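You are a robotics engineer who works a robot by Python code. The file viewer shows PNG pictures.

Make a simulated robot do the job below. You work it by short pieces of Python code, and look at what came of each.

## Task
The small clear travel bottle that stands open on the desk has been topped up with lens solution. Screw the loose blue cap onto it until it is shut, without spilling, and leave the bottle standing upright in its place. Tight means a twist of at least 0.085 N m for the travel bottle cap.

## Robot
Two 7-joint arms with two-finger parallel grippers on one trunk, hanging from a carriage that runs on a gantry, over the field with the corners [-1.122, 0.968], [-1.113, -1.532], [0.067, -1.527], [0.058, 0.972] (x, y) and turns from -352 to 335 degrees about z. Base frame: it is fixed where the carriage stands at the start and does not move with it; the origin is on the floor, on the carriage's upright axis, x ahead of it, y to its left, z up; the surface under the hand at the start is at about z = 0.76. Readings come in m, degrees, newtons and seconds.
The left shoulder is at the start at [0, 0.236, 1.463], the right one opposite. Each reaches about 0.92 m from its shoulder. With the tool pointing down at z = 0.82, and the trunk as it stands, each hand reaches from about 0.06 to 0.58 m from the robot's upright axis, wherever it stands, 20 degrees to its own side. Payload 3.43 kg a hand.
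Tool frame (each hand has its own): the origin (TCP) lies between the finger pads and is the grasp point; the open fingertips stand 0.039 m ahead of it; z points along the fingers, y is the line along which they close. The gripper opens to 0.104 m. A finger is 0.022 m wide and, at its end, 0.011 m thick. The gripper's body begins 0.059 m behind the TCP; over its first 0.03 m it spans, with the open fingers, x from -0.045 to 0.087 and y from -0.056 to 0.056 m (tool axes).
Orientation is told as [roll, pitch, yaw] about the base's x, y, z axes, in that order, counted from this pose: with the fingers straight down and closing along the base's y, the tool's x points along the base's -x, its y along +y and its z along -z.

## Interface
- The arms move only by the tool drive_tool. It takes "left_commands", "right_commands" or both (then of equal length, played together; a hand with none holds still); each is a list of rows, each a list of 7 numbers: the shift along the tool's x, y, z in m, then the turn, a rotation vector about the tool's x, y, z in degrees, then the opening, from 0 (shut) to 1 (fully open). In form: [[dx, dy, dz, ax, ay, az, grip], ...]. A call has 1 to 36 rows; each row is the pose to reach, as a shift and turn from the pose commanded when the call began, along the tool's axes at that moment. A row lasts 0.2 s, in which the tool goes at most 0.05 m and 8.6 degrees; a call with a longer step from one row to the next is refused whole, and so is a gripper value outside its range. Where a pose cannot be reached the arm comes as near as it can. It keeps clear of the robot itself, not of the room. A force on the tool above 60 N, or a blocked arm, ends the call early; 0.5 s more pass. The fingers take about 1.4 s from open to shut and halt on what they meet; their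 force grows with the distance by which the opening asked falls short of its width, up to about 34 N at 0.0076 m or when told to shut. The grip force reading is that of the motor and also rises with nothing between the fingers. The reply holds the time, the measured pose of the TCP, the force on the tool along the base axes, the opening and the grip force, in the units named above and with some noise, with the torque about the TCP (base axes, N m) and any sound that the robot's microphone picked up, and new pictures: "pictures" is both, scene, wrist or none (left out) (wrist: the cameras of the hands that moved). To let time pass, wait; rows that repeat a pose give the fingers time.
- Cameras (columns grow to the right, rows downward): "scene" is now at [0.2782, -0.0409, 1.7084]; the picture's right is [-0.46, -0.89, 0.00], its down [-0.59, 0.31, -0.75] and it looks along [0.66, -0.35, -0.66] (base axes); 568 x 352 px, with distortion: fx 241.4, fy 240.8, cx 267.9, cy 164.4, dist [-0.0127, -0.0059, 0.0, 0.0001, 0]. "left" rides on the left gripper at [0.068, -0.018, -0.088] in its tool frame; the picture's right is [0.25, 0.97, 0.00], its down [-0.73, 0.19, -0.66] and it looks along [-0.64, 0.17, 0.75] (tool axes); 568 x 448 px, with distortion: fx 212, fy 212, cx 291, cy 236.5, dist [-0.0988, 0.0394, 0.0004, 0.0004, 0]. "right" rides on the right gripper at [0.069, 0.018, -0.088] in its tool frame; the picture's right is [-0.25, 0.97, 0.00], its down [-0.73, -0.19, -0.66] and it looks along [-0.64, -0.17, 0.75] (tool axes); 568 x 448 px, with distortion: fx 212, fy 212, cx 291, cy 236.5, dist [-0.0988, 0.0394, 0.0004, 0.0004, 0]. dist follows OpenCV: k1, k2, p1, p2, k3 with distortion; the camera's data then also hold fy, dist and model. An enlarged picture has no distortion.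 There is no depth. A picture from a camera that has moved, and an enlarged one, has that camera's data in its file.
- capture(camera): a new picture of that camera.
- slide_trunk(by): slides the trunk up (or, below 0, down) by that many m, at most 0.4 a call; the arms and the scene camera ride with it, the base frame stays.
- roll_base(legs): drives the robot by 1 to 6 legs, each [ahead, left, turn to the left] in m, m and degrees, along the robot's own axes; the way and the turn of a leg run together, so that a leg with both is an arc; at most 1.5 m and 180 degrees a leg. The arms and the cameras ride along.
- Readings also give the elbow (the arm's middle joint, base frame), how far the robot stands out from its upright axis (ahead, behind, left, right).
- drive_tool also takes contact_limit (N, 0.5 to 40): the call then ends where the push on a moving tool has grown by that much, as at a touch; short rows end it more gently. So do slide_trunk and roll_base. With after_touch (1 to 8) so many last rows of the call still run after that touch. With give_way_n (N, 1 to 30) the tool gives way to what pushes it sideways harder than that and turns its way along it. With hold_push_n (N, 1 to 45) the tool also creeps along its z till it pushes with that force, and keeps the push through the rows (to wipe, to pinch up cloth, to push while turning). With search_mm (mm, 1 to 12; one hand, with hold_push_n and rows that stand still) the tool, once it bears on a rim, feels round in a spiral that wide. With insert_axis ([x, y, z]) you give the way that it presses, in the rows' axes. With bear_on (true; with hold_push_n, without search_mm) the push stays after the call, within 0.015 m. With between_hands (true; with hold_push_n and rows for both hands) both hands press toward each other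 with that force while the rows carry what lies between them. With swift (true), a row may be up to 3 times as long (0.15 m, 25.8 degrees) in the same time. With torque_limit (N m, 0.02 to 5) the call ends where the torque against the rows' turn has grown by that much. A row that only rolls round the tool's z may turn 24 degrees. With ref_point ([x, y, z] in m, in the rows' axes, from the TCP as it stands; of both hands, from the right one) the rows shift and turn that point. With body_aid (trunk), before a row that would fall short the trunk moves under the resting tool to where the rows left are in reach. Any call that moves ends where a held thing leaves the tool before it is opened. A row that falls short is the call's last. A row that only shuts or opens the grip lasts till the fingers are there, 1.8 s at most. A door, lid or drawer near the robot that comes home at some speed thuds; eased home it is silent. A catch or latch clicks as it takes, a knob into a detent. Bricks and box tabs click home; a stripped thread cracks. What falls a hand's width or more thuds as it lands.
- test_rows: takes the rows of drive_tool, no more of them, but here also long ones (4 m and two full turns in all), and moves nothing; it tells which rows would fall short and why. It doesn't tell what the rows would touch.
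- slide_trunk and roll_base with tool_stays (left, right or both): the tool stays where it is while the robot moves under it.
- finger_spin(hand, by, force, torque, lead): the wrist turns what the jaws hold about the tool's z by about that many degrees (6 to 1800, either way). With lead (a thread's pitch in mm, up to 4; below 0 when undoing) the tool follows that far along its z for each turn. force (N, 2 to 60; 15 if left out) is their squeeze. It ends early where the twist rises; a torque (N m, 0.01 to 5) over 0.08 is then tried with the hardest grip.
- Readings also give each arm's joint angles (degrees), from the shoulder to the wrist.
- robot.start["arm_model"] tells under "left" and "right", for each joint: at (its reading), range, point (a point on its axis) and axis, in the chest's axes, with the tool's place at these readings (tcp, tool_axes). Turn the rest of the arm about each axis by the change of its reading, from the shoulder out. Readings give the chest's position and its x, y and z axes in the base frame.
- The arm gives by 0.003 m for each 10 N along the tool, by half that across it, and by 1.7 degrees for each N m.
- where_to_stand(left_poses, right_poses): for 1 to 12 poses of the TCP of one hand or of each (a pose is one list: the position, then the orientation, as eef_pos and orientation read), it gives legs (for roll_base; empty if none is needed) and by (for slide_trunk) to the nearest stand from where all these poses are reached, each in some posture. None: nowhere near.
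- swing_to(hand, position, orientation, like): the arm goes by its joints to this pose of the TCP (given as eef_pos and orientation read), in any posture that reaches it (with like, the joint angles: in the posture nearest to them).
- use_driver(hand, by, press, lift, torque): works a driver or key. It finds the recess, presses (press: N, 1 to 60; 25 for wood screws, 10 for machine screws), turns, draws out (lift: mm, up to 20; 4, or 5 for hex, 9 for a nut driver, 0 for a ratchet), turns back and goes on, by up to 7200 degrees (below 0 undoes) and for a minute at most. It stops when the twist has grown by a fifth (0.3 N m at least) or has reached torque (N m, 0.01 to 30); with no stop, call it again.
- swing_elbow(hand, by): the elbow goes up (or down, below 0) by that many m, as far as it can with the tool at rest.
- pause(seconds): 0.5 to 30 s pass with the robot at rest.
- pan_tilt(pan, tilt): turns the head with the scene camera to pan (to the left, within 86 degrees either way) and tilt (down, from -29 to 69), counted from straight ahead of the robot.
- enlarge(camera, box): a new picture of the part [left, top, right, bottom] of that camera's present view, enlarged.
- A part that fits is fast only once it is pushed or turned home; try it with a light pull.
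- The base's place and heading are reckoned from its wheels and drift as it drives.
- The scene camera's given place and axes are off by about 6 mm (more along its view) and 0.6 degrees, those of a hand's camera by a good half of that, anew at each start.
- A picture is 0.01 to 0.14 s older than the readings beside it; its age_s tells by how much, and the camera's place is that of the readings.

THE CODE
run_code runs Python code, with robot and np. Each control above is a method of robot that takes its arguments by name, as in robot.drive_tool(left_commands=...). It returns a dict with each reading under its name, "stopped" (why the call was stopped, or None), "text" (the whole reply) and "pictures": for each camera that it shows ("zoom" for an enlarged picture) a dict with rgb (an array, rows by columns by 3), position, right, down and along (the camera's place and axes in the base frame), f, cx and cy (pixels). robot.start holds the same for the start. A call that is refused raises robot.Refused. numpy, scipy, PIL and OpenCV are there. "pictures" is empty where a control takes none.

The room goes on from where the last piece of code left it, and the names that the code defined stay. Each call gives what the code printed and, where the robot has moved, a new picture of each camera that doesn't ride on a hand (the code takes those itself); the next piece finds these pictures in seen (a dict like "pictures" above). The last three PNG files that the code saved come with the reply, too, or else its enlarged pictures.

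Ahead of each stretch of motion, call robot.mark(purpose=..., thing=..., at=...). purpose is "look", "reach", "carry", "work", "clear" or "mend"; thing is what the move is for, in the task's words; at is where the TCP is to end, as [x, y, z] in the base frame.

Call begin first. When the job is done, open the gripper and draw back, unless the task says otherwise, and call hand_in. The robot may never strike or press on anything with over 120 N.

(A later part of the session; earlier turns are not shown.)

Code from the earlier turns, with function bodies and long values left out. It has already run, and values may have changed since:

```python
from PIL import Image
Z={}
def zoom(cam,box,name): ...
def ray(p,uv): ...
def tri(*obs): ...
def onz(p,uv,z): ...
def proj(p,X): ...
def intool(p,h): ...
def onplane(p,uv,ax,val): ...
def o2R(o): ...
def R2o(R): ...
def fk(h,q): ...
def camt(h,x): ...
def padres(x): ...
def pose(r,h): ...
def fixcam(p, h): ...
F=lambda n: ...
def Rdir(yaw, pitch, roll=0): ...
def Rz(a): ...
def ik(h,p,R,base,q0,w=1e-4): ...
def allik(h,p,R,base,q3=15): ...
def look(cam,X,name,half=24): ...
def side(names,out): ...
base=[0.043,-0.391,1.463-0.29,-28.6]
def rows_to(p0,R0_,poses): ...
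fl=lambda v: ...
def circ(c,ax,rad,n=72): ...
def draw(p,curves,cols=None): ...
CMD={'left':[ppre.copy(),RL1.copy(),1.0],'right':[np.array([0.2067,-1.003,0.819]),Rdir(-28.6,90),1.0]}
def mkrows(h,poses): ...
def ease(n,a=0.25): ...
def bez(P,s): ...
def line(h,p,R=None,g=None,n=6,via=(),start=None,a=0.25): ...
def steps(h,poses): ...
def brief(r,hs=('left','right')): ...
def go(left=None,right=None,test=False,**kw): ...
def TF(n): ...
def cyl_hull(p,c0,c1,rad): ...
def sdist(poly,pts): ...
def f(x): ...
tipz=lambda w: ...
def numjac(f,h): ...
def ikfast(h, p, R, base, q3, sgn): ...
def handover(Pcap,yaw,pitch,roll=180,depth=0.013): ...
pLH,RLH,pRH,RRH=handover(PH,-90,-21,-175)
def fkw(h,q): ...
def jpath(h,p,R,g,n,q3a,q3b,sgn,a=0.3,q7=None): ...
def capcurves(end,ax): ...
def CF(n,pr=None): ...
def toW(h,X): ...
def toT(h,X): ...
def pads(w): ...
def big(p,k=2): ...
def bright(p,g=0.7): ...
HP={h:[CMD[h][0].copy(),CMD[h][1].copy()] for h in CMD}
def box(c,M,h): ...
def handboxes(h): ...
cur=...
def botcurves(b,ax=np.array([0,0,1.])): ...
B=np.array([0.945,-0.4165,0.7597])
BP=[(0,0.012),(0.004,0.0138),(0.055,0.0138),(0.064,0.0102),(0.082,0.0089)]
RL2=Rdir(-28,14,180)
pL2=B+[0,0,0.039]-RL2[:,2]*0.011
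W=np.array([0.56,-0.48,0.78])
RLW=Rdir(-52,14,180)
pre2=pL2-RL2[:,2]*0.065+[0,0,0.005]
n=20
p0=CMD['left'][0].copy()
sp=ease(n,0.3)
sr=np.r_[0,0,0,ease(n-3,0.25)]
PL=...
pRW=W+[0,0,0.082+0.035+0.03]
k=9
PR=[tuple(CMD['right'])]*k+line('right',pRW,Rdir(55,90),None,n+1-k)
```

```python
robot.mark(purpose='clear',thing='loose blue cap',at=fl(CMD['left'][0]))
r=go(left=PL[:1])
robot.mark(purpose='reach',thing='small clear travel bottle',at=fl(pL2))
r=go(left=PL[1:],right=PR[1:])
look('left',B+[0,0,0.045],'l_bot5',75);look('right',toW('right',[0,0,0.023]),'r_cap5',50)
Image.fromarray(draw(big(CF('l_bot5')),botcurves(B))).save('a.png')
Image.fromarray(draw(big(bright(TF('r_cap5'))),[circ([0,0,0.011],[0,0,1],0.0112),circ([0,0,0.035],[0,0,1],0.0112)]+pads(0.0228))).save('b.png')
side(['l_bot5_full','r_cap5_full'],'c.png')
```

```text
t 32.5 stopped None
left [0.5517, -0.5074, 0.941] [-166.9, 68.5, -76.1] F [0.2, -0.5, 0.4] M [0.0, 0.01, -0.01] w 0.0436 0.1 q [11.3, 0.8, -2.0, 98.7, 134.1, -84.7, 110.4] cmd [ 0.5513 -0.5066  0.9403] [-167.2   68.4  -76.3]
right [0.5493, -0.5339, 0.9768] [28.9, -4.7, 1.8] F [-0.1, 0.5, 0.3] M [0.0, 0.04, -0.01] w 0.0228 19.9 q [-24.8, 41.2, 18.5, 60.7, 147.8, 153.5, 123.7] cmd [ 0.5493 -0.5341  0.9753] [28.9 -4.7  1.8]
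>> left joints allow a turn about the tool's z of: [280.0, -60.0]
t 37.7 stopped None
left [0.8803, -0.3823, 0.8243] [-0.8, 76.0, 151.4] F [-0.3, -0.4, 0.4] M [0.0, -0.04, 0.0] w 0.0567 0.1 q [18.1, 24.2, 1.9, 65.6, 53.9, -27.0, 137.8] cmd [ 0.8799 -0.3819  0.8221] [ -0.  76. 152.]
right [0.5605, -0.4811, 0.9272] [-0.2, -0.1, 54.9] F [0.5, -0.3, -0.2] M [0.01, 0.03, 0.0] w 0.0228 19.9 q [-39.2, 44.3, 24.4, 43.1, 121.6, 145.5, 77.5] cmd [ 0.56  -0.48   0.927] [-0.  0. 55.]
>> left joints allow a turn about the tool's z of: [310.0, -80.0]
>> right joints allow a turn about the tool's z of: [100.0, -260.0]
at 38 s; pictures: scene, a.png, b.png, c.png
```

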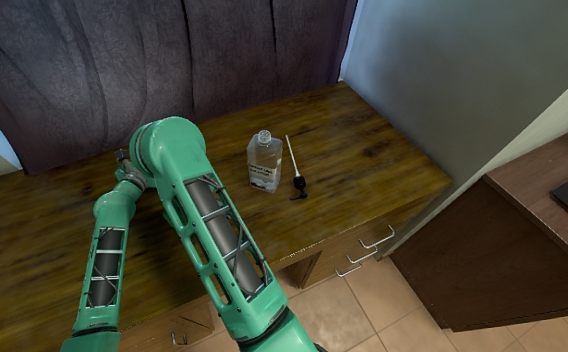

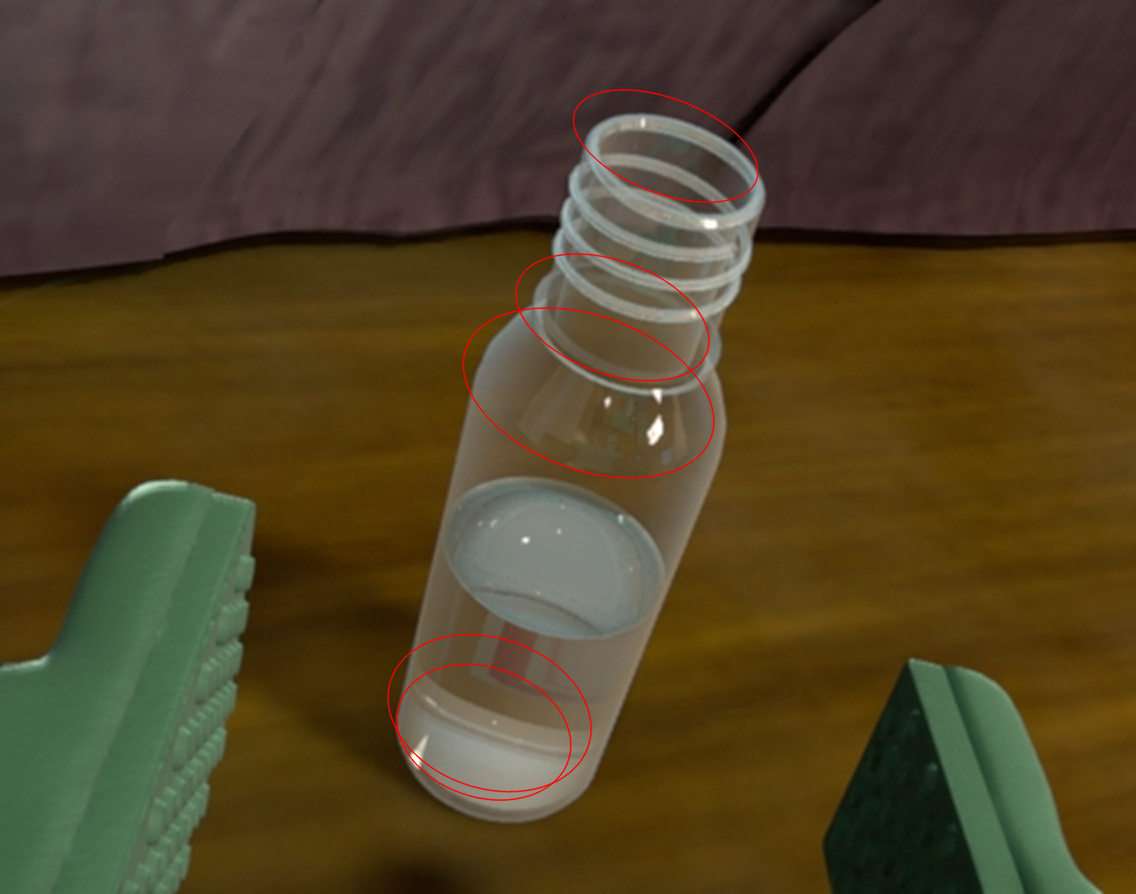

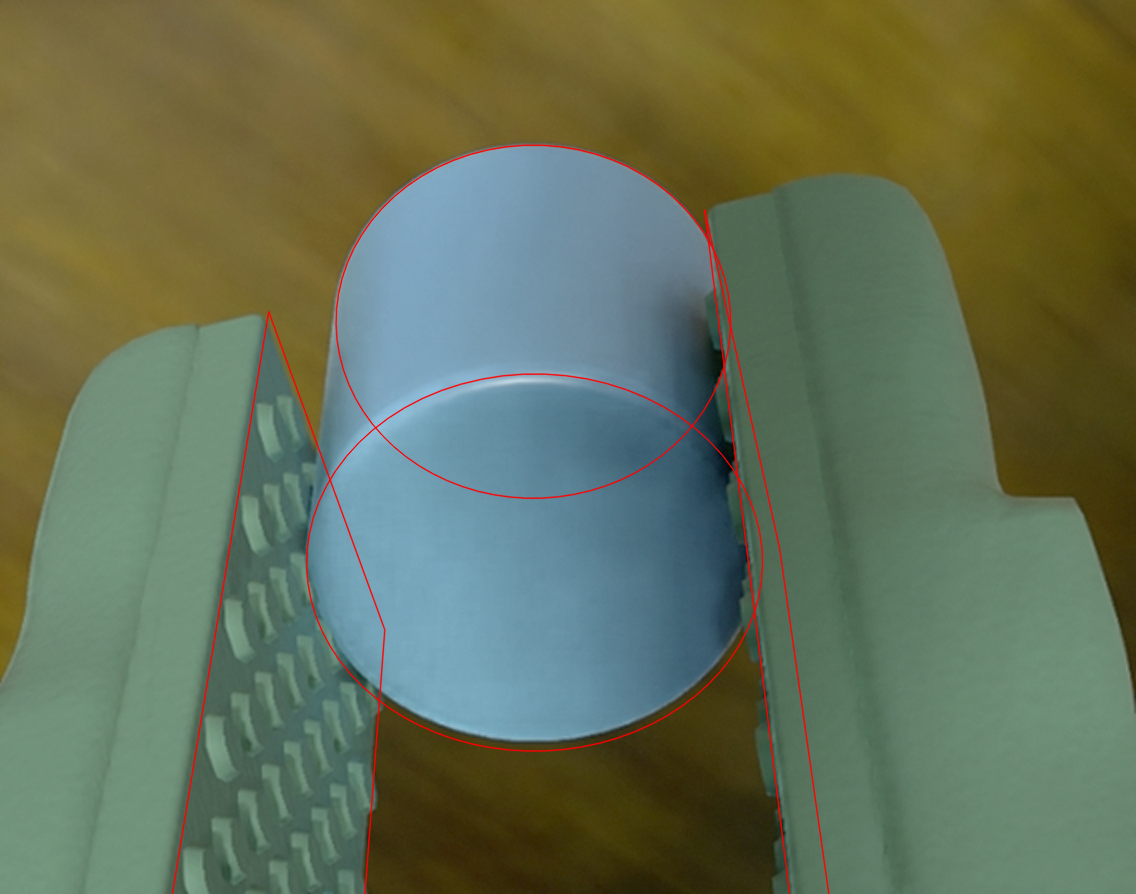

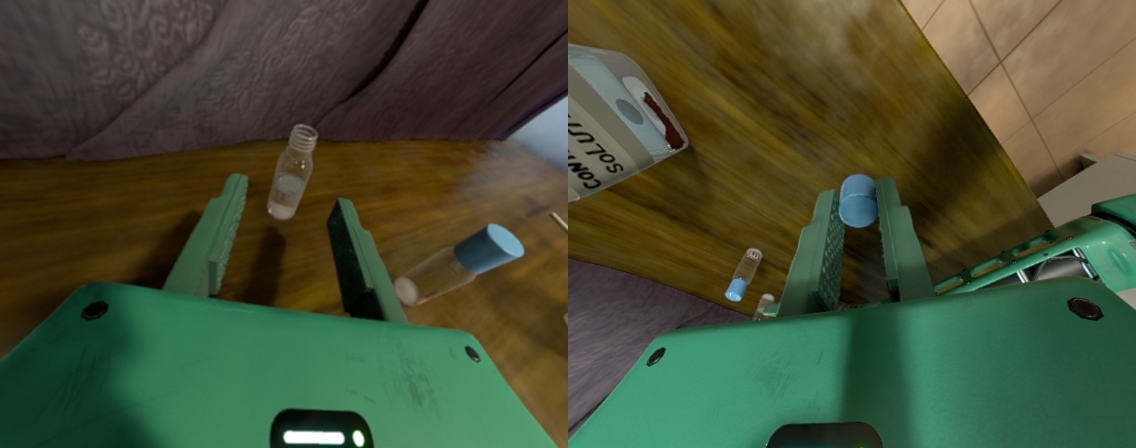

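```python
unbig=lambda u,v,k=2:((u+.5)/k-.5,(v+.5)/k-.5)
for P_ in (CF('l_bot5'),F('l_bot5')):
    print(tri((P_,unbig(675,172)),(F('l_bot3'),(281,368))),onz(P_,unbig(675,172),0.8415),onz(P_,unbig(497,755),0.7597))
print(F('l_bot5')['tcp'],CMD['left'][0])
P5=[CMD['left'][0].copy(),CMD['left'][1].copy()]
```

```text
(array([ 0.9421, -0.4164,  0.8414]), [0.0006, 0.0006]) [ 0.9409 -0.4155  0.8415] [ 0.9405 -0.4165  0.7597]
(array([ 0.9429, -0.4163,  0.8412]), [0.0006, 0.0006]) [ 0.9414 -0.4151  0.8415] [ 0.9409 -0.4158  0.7597]
[ 0.87980713 -0.38130973  0.82223362] [ 0.87988926 -0.38188     0.82208606]
at 38 s; pictures: none, as the robot has not moved
```

```python
B=np.array([0.9415,-0.416,0.7597]);pL2=B+[0,0,0.0385]-RL2[:,2]*0.011
robot.mark(purpose='reach',thing='small clear travel bottle',at=fl(pL2))
r=go(left=line('left',pL2,g=0.44,n=6)+[(pL2,RL2,0.22)])
look('left',B+[0,0,0.05],'l_bot6',110)
Image.fromarray(draw(big(CF('l_bot6')),botcurves(B))).save('a.png')
```

```text
t 40.6 stopped None
left [0.9318, -0.4092, 0.8013] [-0.8, 76.1, 151.3] F [-0.4, -0.1, 0.7] M [0.0, 0.01, 0.0] w 0.0273 16.0 q [16.3, 45.2, -8.9, 43.8, 78.3, -18.2, 107.4] cmd [ 0.9321 -0.411   0.8009] [  0.  76. 152.]
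right [0.5604, -0.4812, 0.9271] [-0.2, -0.1, 54.9] F [0.7, 0.3, 0.3] M [0.01, -0.03, 0.0] w 0.0228 21.0 q [-39.2, 44.3, 24.4, 43.1, 121.6, 145.5, 77.5] cmd [ 0.56  -0.48   0.927] [-0.  0. 55.]
>> left joints allow a turn about the tool's z of: [280.0, -100.0]
at 41 s; pictures: scene, l_bot6.png, a.png
```

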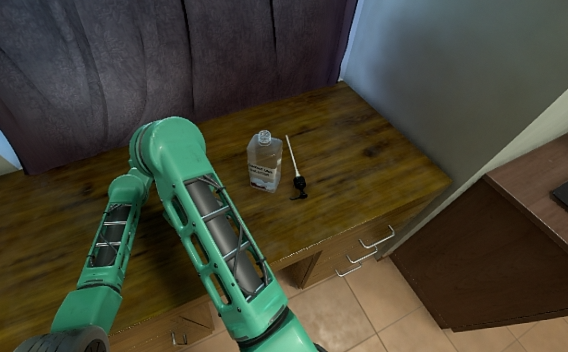

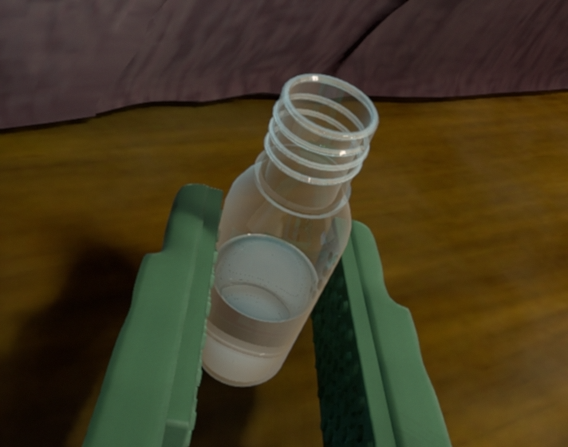

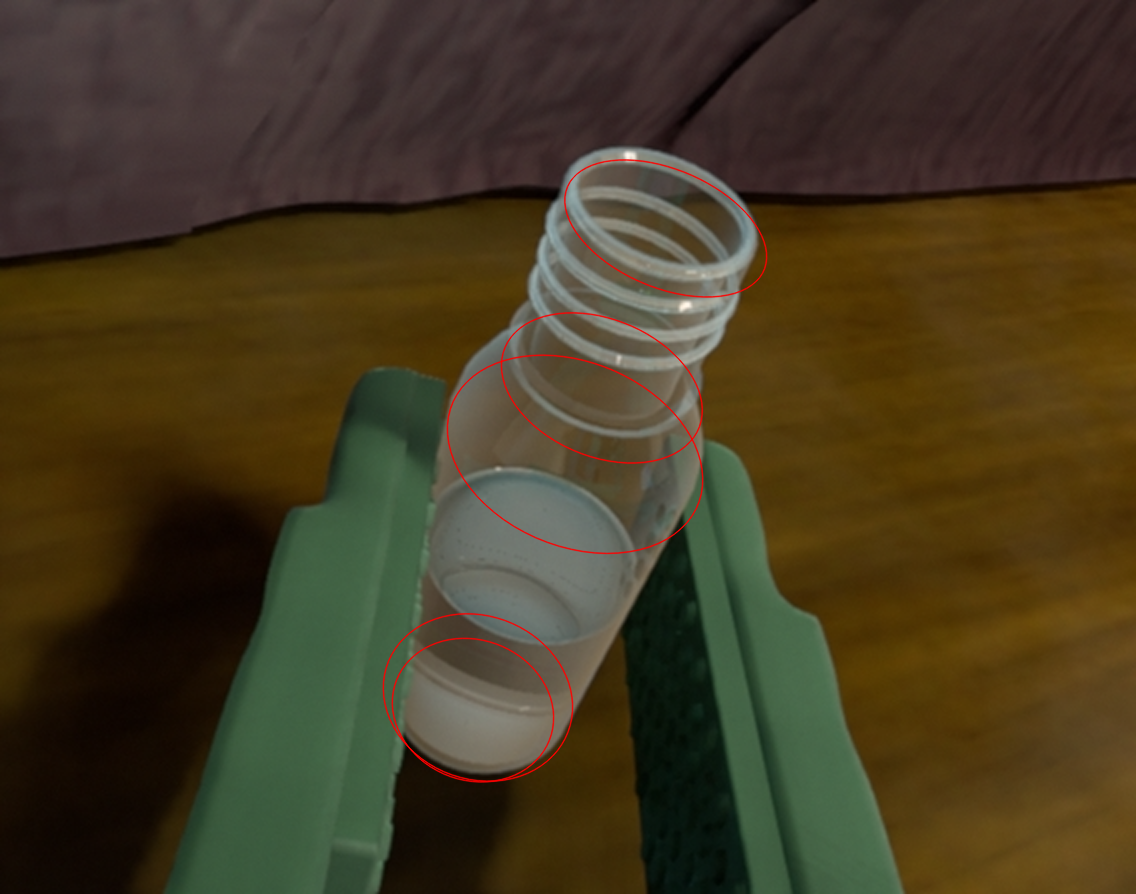

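```python
NW=onz(CF('l_bot6'),unbig(659,213),0.8414);neckL=toT('left',NW);upL=RL2.T@[0,0,1]
print(NW,neckL,onplane(TF('l_bot6'),unbig(659,213),1,0),tri((CF('l_bot6'),unbig(659,213)),(CF('l_bot5',P5),unbig(675,172))))
neckL[1]=0
pLW=W+[0,0,0.0817]-RLW@neckL
n=20
PL=line('left',pLW,RLW,None,n,via=[pL2+[0,0,0.035],pL2+[-0.08,0.025,0.03],pLW+[0.08,0.07,0.0]],a=0.35)
ya=np.r_[55+195*ease(15,0.25),[250]*5]
PR=[(CMD['right'][0],Rdir(y,90),CMD['right'][2]) for y in ya]
go(left=PL,right=PR,test=True)
print([p.round(3).tolist() for p,_,_ in PL])
print(mkrows('right',PR)[-8:])
```

```text
[ 0.9434 -0.4164  0.8414] [ 0.04236805 -0.00053882  0.00235895] [0.0415 0.     0.0054] (array([ 0.9522, -0.4237,  0.8346]), [0.0001, 0.0001])
[(np.float64(0.0435), np.float64(1.85)), (np.float64(0.0), np.float64(17.33))] every row is in reach
[[0.932, -0.411, 0.802], [0.932, -0.411, 0.804], [0.931, -0.411, 0.807], [0.928, -0.41, 0.811], [0.922, -0.409, 0.816], [0.912, -0.407, 0.82], [0.894, -0.405, 0.824], [0.869, -0.403, 0.826], [0.839, -0.402, 0.827], [0.803, -0.403, 0.827], [0.764, -0.405, 0.827], [0.722, -0.41, 0.825], [0.679, -0.418, 0.824], [0.64, -0.427, 0.823], [0.609, -0.438, 0.822], [0.586, -0.448, 0.822], [0.57, -0.457, 0.821], [0.56, -0.464, 0.821], [0.554, -0.469, 0.821], [0.552, -0.47, 0.821]]
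[[0.0, 0.0, 0.0, -3.0757592271827452e-15, -4.165980726655909e-15, -185.7901933333334, 0.16], [0.0, 0.0, 0.0, -2.9019544937663925e-15, -3.812457940220158e-15, -192.70619333333337, 0.16], [0.0, 0.0, 0.0, -2.838976385248895e-15, -3.685798276770672e-15, -195.0, 0.16], [0.0, 0.0, 0.0, -2.838976385248895e-15, -3.685798276770672e-15, -195.0, 0.16], [0.0, 0.0, 0.0, -2.838976385248895e-15, -3.685798276770672e-15, -195.0, 0.16], [0.0, 0.0, 0.0, -2.838976385248895e-15, -3.685798276770672e-15, -195.0, 0.16], [0.0, 0.0, 0.0, -2.838976385248895e-15, -3.685798276770672e-15, -195.0, 0.16], [0.0, 0.0, 0.0, -2.838976385248895e-15, -3.685798276770672e-15, -195.0, 0.16]]
at 41 s; pictures: scene
```

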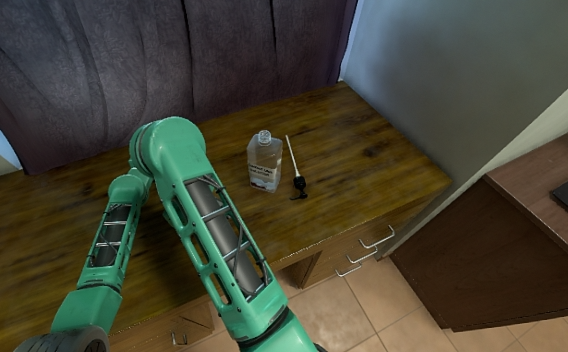

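```python
robot.mark(purpose='carry',thing='small clear travel bottle',at=fl(pLW))
r=go(left=PL,right=PR)
def model():
    nk=toW('left',neckL);up=CMD['left'][1]@upL
    return [circ(nk,up,0.0088),circ(nk-up*0.0168,up,0.0098),circ(nk-up*0.0785,up,0.0136)]+[toW('right',circ([0,0,zz],[0,0,1],0.0112)) for zz in (0.0113,0.035)]
def check(tag,hl=130,hr=70):
    mid=(toW('left',neckL)+toW('right',[0,0,0.035]))/2
    look('left',mid,'l_'+tag,hl);look('right',mid,'r_'+tag,hr);look('scene',mid,'s_'+tag,45)
    Image.fromarray(draw(big(bright(CF('l_'+tag))),model())).save('a.png')
    Image.fromarray(draw(big(bright(CF('r_'+tag))),model())).save('b.png')
check('w1')
```

```text
t 45.0 stopped None
left [0.551, -0.4706, 0.8197] [1.0, 76.2, 128.7] F [0.3, 0.0, -0.6] M [-0.02, 0.03, 0.0] w 0.0273 15.9 q [4.4, -24.0, 4.6, 116.6, 63.3, -40.4, 136.1] cmd [ 0.5523 -0.4701  0.8212] [  0.  76. 128.]
right [0.56, -0.4797, 0.9274] [-0.2, 0.0, -110.2] F [0.3, -0.2, -0.1] M [0.02, -0.01, -0.01] w 0.0228 19.9 q [-39.3, 40.5, 47.5, 16.5, 131.5, 132.2, -107.6] cmd [ 0.56  -0.48   0.927] [   0.    0. -110.]
>> left joints allow a turn about the tool's z of: [310.0, -40.0]
>> right joints allow a turn about the tool's z of: [290.0, -70.0]
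at 45 s; pictures: scene, s_w1.png, a.png, b.png
```

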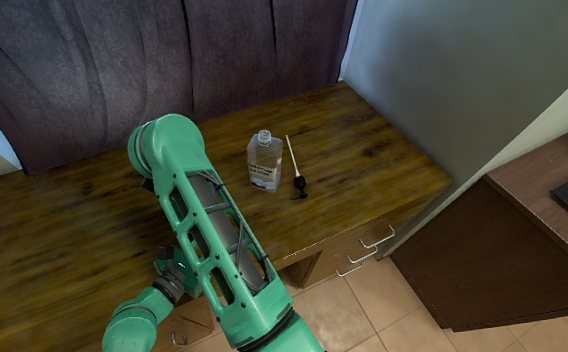

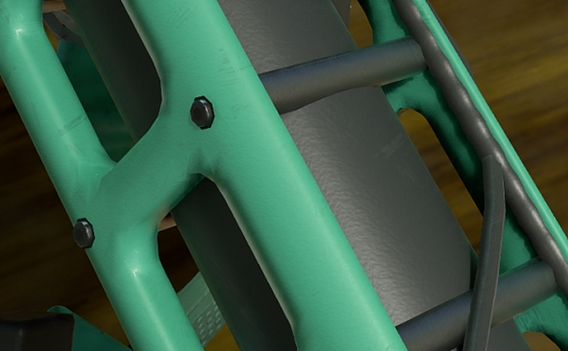

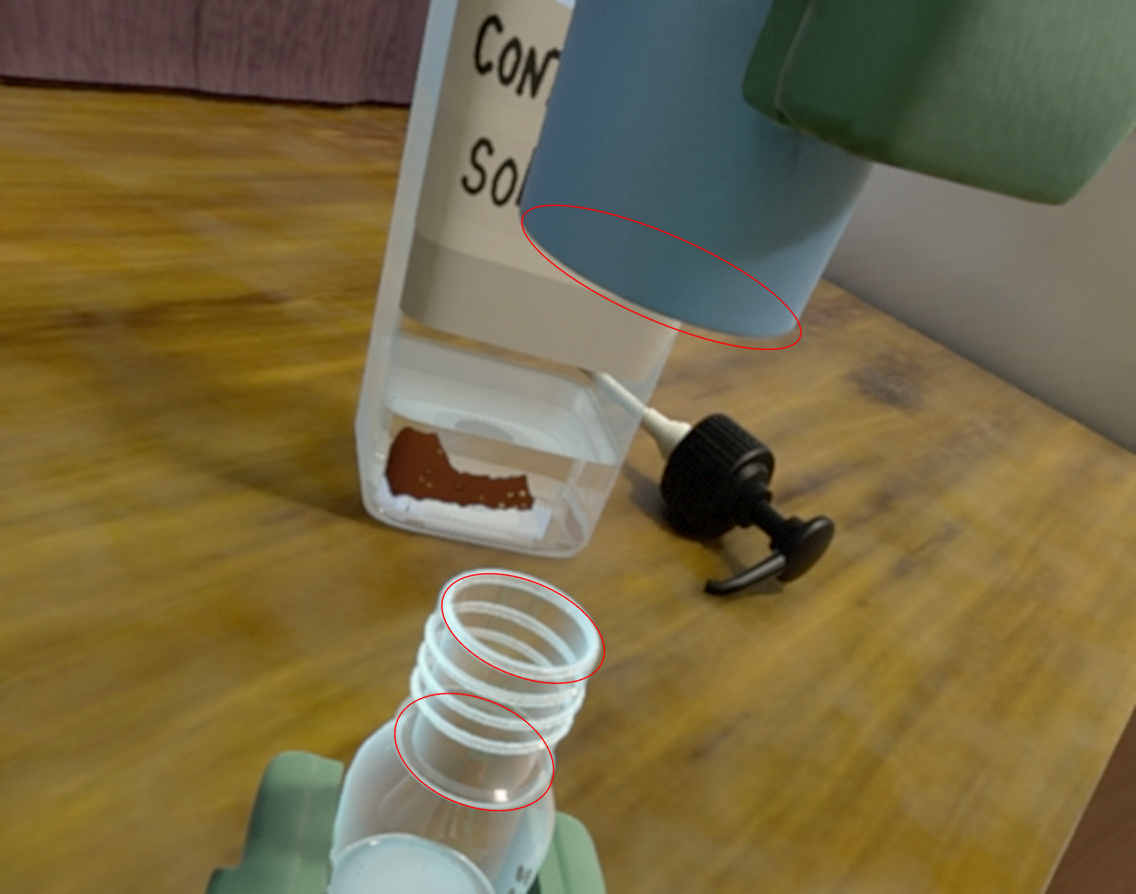

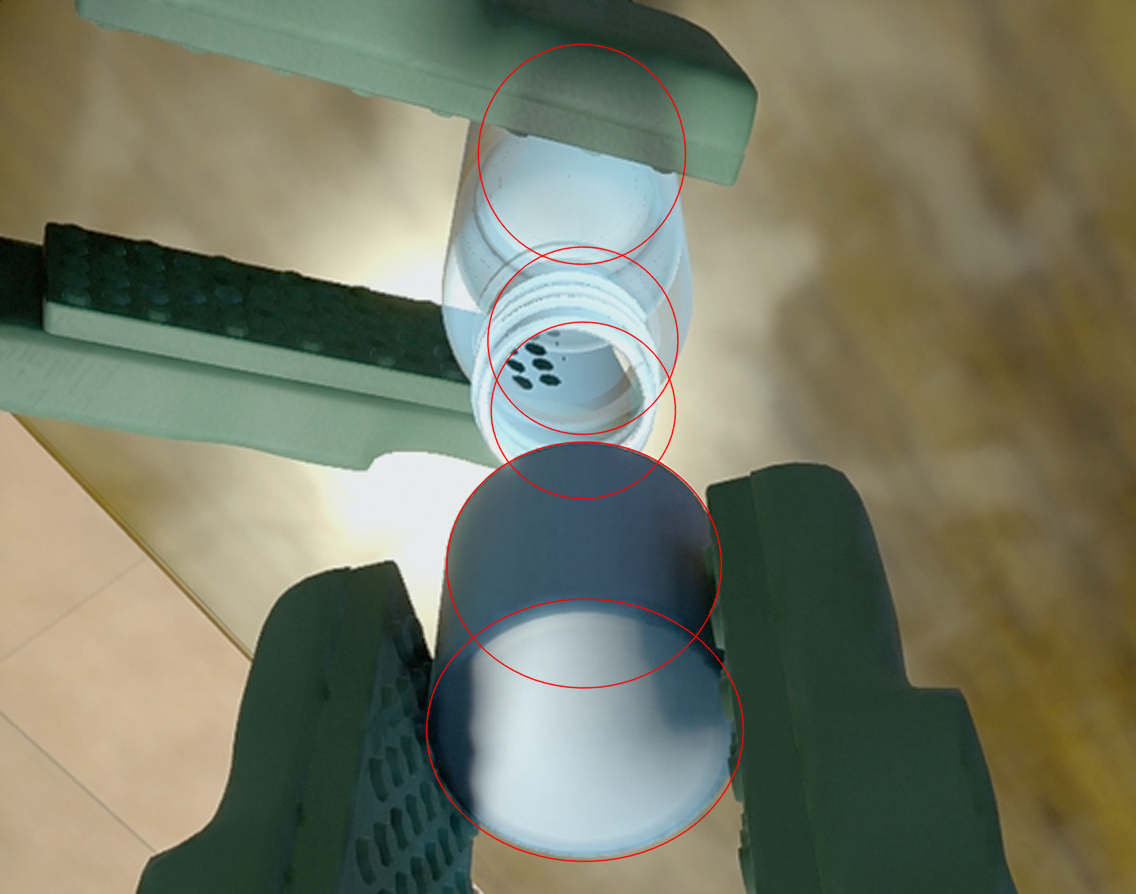

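```python
def lat(n):
    p=CF(n);v=toW('left',neckL)-p['position'];v[2]=0;v/=np.linalg.norm(v);e=np.cross(v,[0,0,1]);return e*np.sign(e@p['right'])
eL,eR=lat('l_w1'),lat('r_w1')
d=np.r_[np.linalg.solve([eL[:2],eR[:2]],[0.0,-0.0017]),0];print(eL,eR,d)
tgt=CMD['right'][0]+d+[0,0,-0.0267]
robot.mark(purpose='carry',thing='loose blue cap',at=fl(tgt+[0,0,-0.011]))
r=go(right=line('right',tgt,n=4))
check('w2',90,60)
```

```text
[-0.90449814 -0.42647757  0.        ] [ 0.82942825 -0.55861326 -0.        ] [-0.00084402  0.00179005  0.        ]
t 46.2 stopped None
left [0.5513, -0.4706, 0.8198] [0.9, 76.1, 128.8] F [-0.3, -0.4, -0.8] M [0.02, -0.01, -0.01] w 0.0273 15.8 q [4.4, -24.0, 4.6, 116.5, 63.3, -40.4, 136.1] cmd [ 0.5523 -0.4701  0.8212] [  0.  76. 128.]
right [0.5599, -0.4785, 0.8987] [-0.2, 0.0, -110.2] F [0.3, -0.3, -0.4] M [-0.02, 0.0, 0.02] w 0.0228 19.7 q [-39.4, 38.6, 45.4, 18.6, 133.7, 128.9, -105.3] cmd [ 0.5592 -0.4782  0.9003] [   0.    0. -110.]
>> right joints allow a turn about the tool's z of: [290.0, -70.0]
at 46 s; pictures: scene, s_w2.png, a.png, b.png
```

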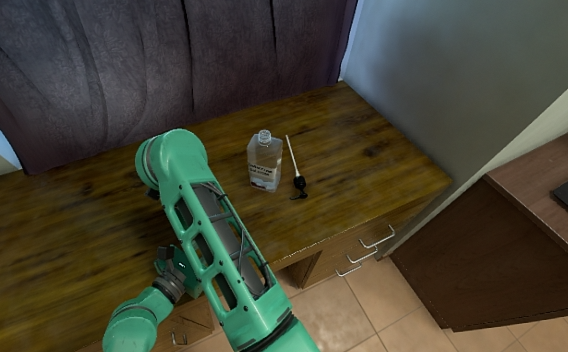

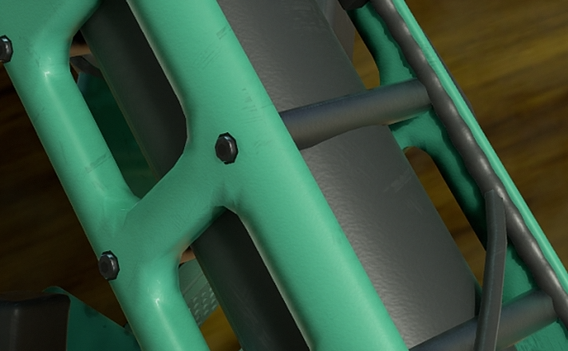

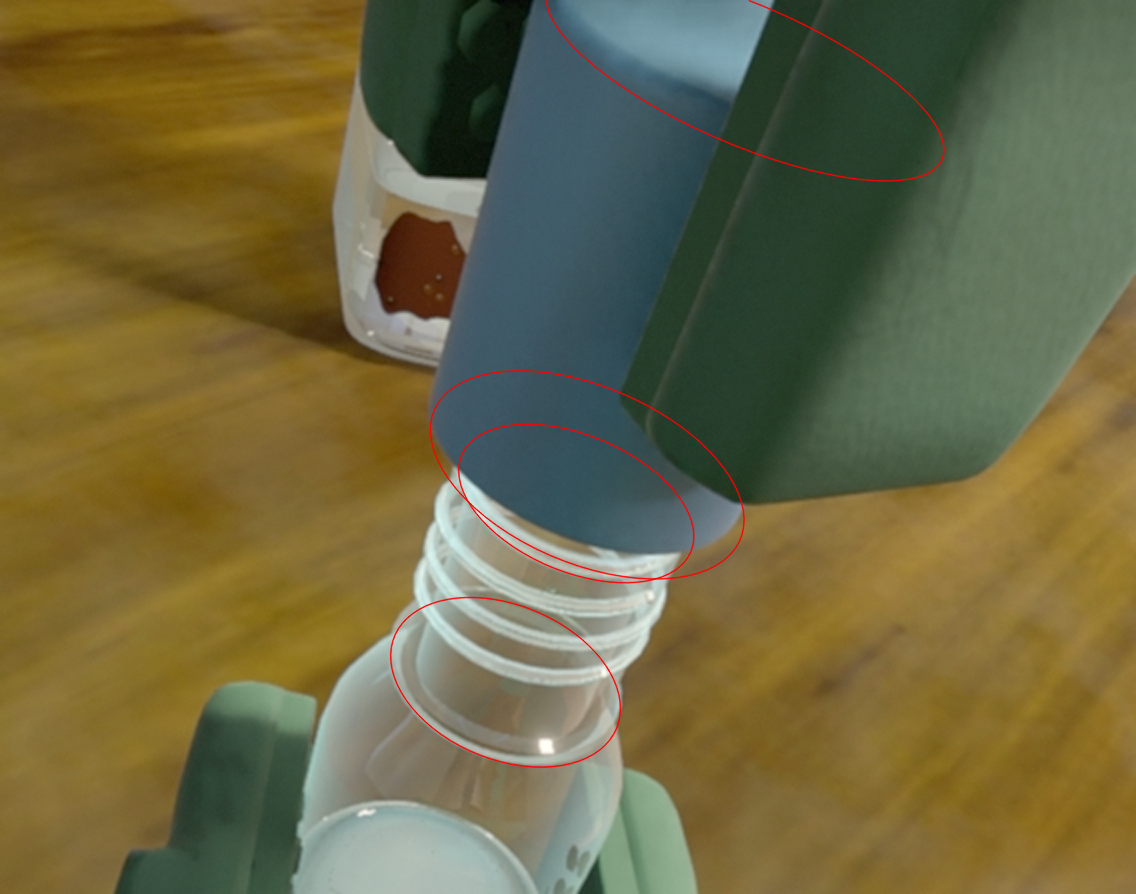

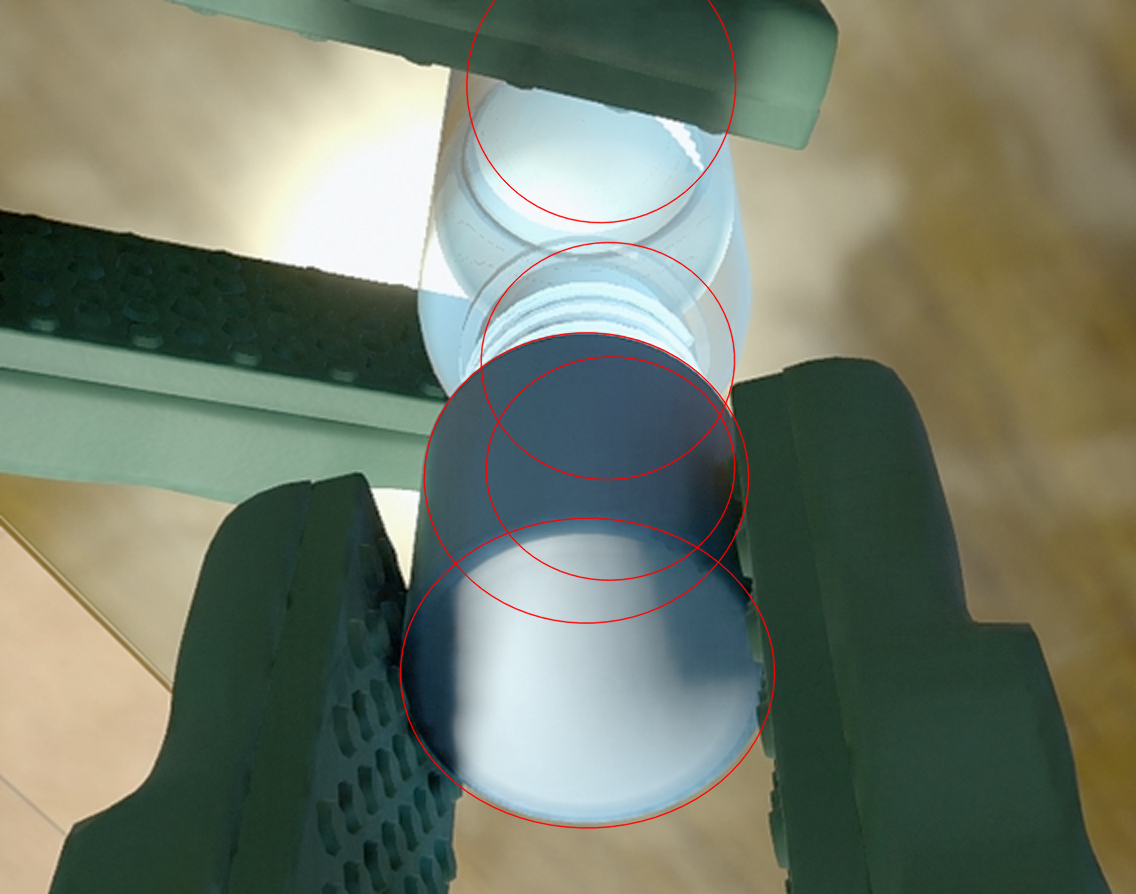

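```python
AX=CMD['right'][0].copy();RR0=CMD['right'][1].copy()
P=[(AX+[0,0,-0.0015*i],RR0,0.16) for i in range(1,14)]
r=go(right=P,contact_limit=3)
check('w3',90,60)
```

```text
t 49.5 stopped stopped in row 13 (right hand): the force on the tool changed by as much as was asked; the commanded pose now lies on the row's line, as far along as the tool got
left [0.552, -0.4701, 0.8177] [0.8, 76.1, 128.6] F [-0.5, 0.1, -0.3] M [0.0, 0.01, -0.02] w 0.0273 16.0 q [4.4, -24.0, 4.5, 116.4, 63.5, -40.3, 135.7] cmd [ 0.5523 -0.4701  0.8212] [  0.  76. 128.]
right [0.5584, -0.4796, 0.8841] [-0.2, -0.1, -110.2] F [-0.2, -0.4, 0.2] M [-0.05, 0.02, -0.01] w 0.0228 19.8 q [-39.4, 37.8, 43.9, 19.6, 135.0, 126.8, -103.9] cmd [ 0.5584 -0.4796  0.8841] [-2.000e-01 -1.000e-01 -1.102e+02]
>> right joints allow a turn about the tool's z of: [280.0, -70.0]
>> stopped in row 13 (right hand): the force on the tool changed by as much as was asked; the commanded pose now lies on the row's line, as far along as the tool got
at 49 s; pictures: scene, s_w3.png, a.png, b.png
```

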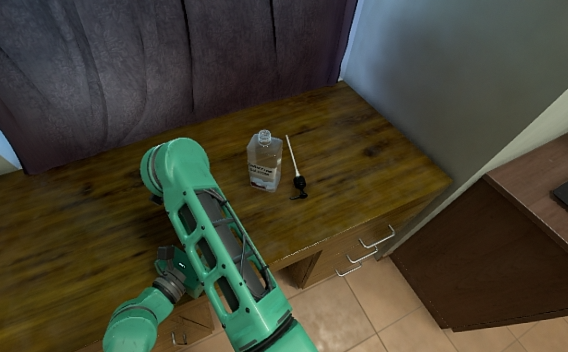

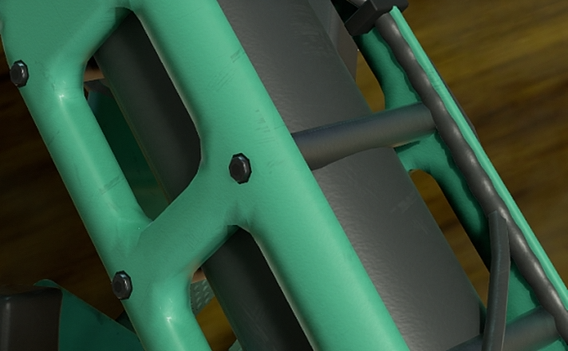

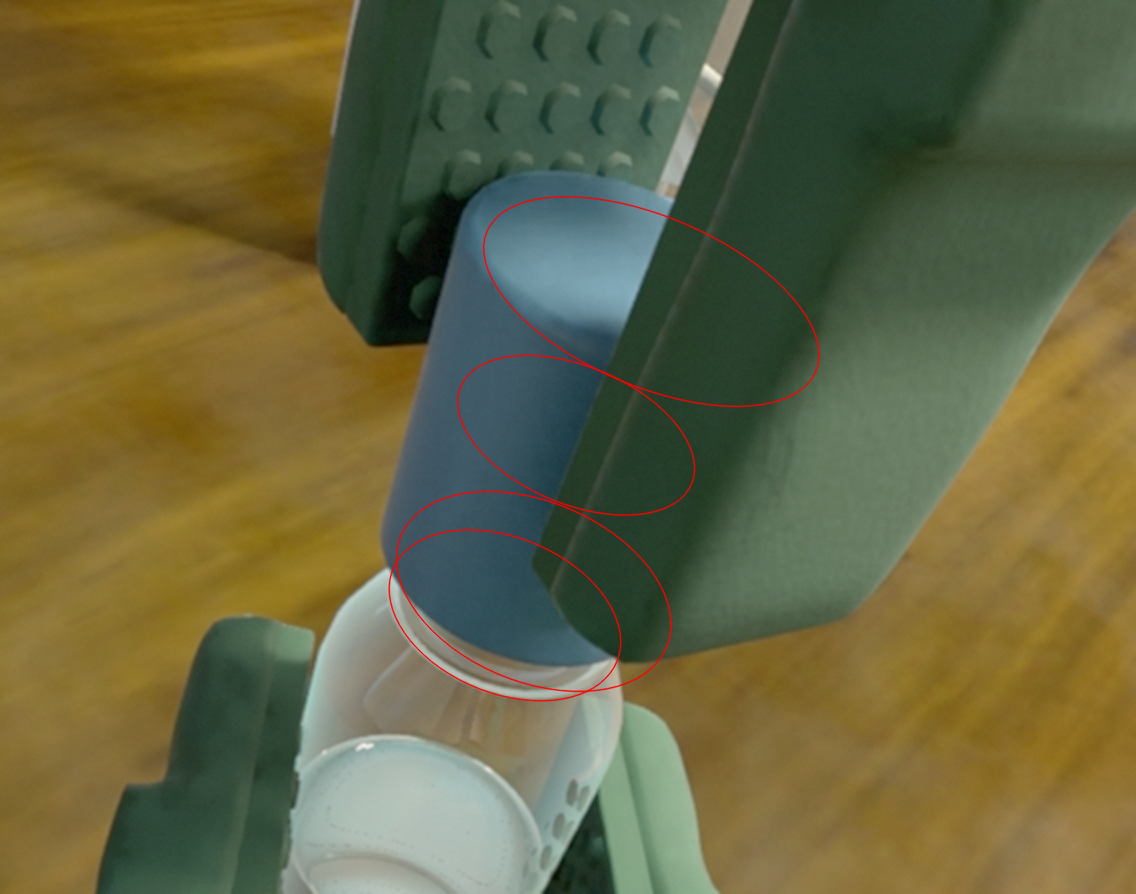

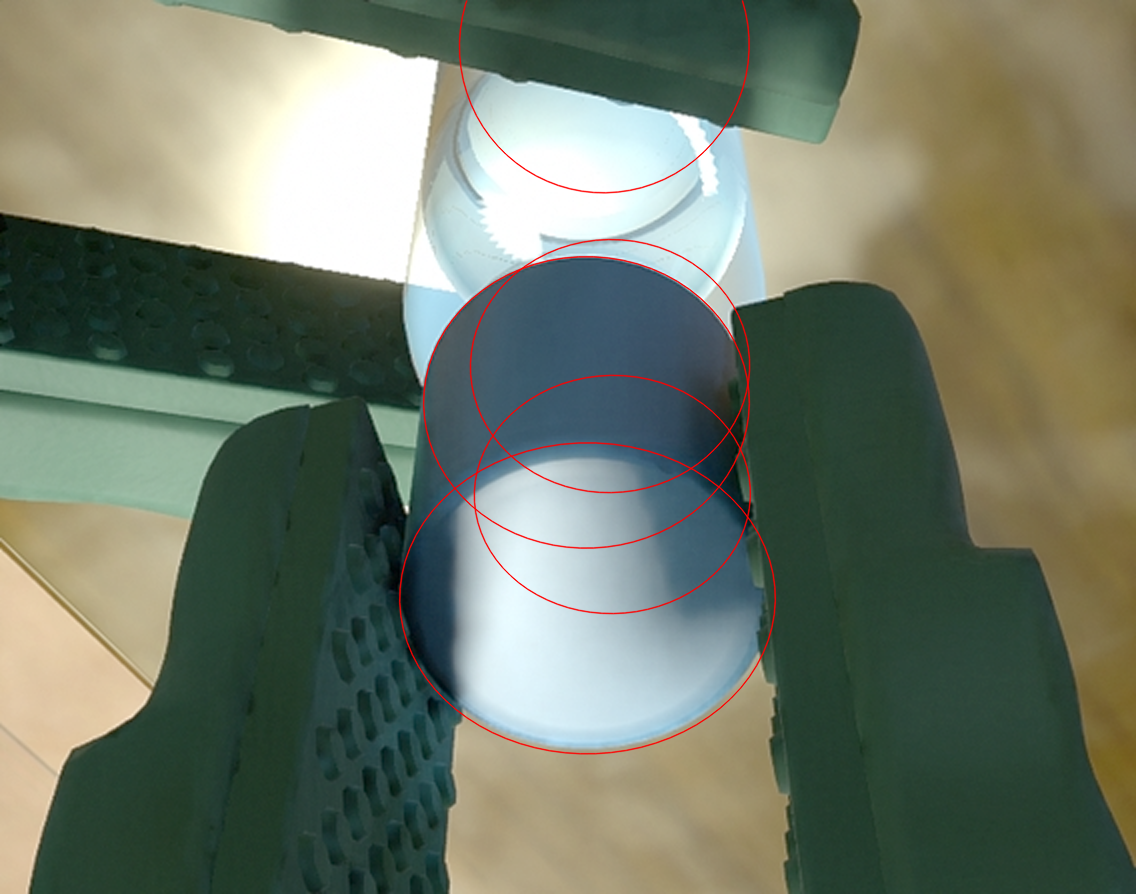

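```python
CMD['right']=[np.array([AX[0],AX[1],0.8845]),RR0.copy(),0.16]
robot.mark(purpose='work',thing='loose blue cap',at=fl(CMD['right'][0]+[0,0,-0.003]))
p0=CMD['right'][0].copy();n=28
ang=260*ease(n,0.07)
P=[(p0+[0,0,-0.0012*min(1,(i+1)/2)-0.0027*a/360],RR0@Rz(a),0.193) for i,a in enumerate(ang)]
go(right=P,test=True)
r=go(right=P,torque_limit=0.06)
check('w4',90,60)
```

```text
[(np.float64(0.0007), np.float64(9.98))] every row is in reach
t 55.5 stopped None
left [0.5522, -0.4697, 0.8177] [1.5, 76.0, 129.3] F [2.8, 2.8, -1.7] M [0.01, 0.09, 0.05] w 0.0273 16.7 q [4.5, -24.0, 4.5, 116.4, 63.5, -40.4, 135.9] cmd [ 0.5523 -0.4701  0.8212] [  0.  76. 128.]
right [0.5603, -0.4796, 0.8815] [-0.3, 0.2, -10.1] F [-2.7, -1.6, 1.4] M [-0.1, 0.09, -0.02] w 0.0228 11.2 q [-39.5, 46.7, 10.5, 51.7, 125.2, 140.9, 146.2] cmd [ 0.5592 -0.4782  0.8814] [ -0.   0. -10.]
>> right joints allow a turn about the tool's z of: [20.0, -330.0]
at 56 s; pictures: scene, s_w4.png, a.png, b.png
```

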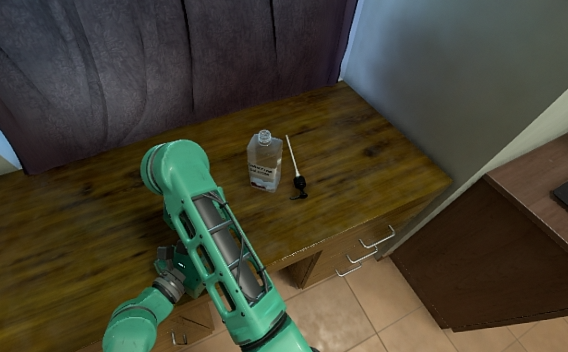

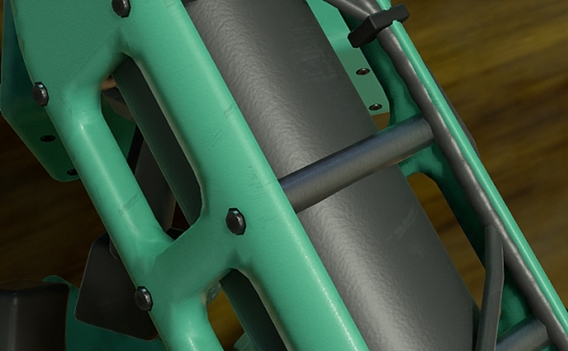

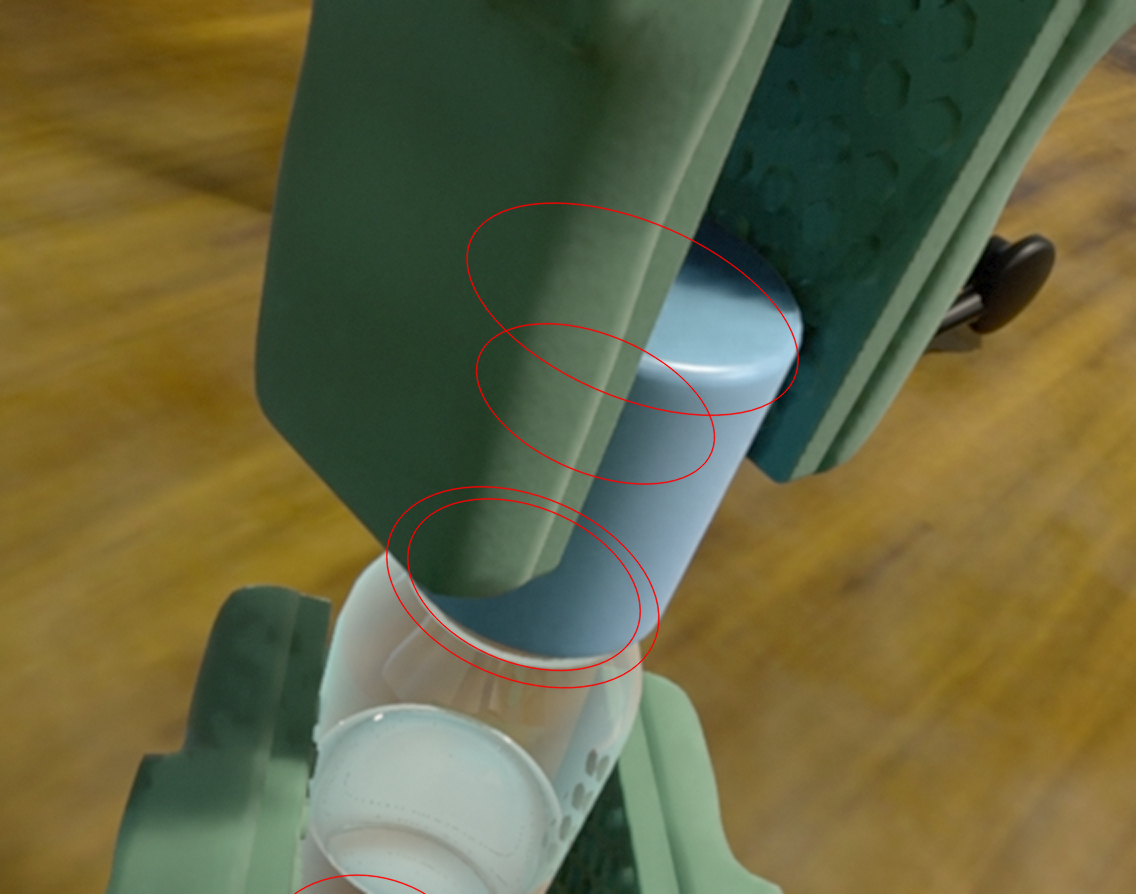

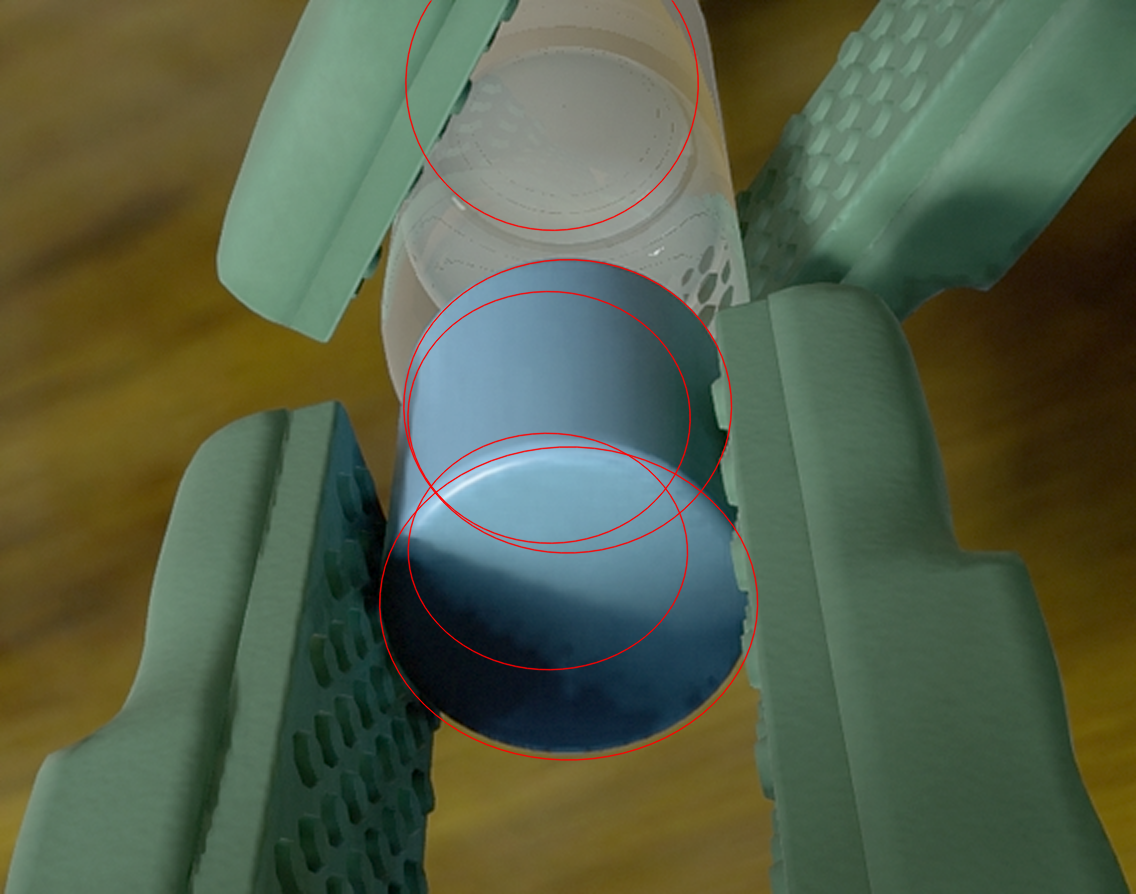

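```python
p0=CMD['right'][0]+[-0.0006,-0.0005,0];R1=CMD['right'][1].copy()
robot.mark(purpose='work',thing='loose blue cap',at=fl(p0+[0,0,-0.0015]))
P=[(p0,R1,0.32)]+[(p0,R1@Rz(-a),0.32) for a in 215*ease(11,0.15)]
P+=[(p0,P[-1][1],0.19)]
P=[(CMD['right'][0].copy(),R1,0.32)]+[(p0,R1@Rz(-a),0.32) for a in 215*ease(11,0.15)]+[P[-1]]
print(steps('right',P[:2]))
r=go(right=P)
look('left',toW('left',neckL),'l_w5',80)
R2=CMD['right'][1].copy();n=27
ang=215*ease(n,0.06)
P=[(p0+[0,0,-0.0027*a/360],R2@Rz(a),0.19) for a in ang]
r=go(right=P,torque_limit=0.06)
look('left',toW('left',neckL),'l_w6',80);look('right',toW('left',neckL),'r_w6',70)
```

```text
(np.float64(0.0008), np.float64(7.01))
t 59.5 stopped None
left [0.5518, -0.4699, 0.8179] [1.1, 76.2, 128.9] F [-0.1, 0.5, 0.1] M [-0.05, 0.0, 0.04] w 0.0273 16.5 q [4.4, -23.5, 3.4, 116.9, 63.8, -40.3, 135.5] cmd [ 0.5523 -0.4701  0.8212] [  0.  76. 128.]
right [0.5593, -0.4788, 0.8808] [0.1, 0.0, -154.9] F [0.8, -0.5, -0.2] M [-0.02, -0.03, 0.02] w 0.0228 10.0 q [-39.5, 38.0, 37.5, 28.0, 132.8, 129.9, -61.1] cmd [ 0.5586 -0.4787  0.8814] [   0.    0. -155.]
>> right joints allow a turn about the tool's z of: [240.0, -110.0]
t 65.4 stopped None
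left [0.5519, -0.4699, 0.8178] [0.9, 75.9, 128.7] F [-0.3, 0.6, 0.5] M [0.02, -0.03, 0.02] w 0.0273 16.6 q [4.4, -23.5, 3.4, 116.9, 63.5, -40.4, 135.7] cmd [ 0.5523 -0.4701  0.8212] [  0.  76. 128.]
right [0.5585, -0.479, 0.8783] [-0.2, 0.0, -10.1] F [-0.7, -0.8, 0.0] M [-0.1, 0.04, 0.05] w 0.0228 9.6 q [-39.5, 46.1, 10.4, 52.5, 125.5, 140.4, 146.6] cmd [ 0.5586 -0.4787  0.8797] [ -0.   0. -10.]
>> right joints allow a turn about the tool's z of: [20.0, -330.0]
at 65 s; pictures: scene, l_w5.png, l_w6.png, r_w6.png
```

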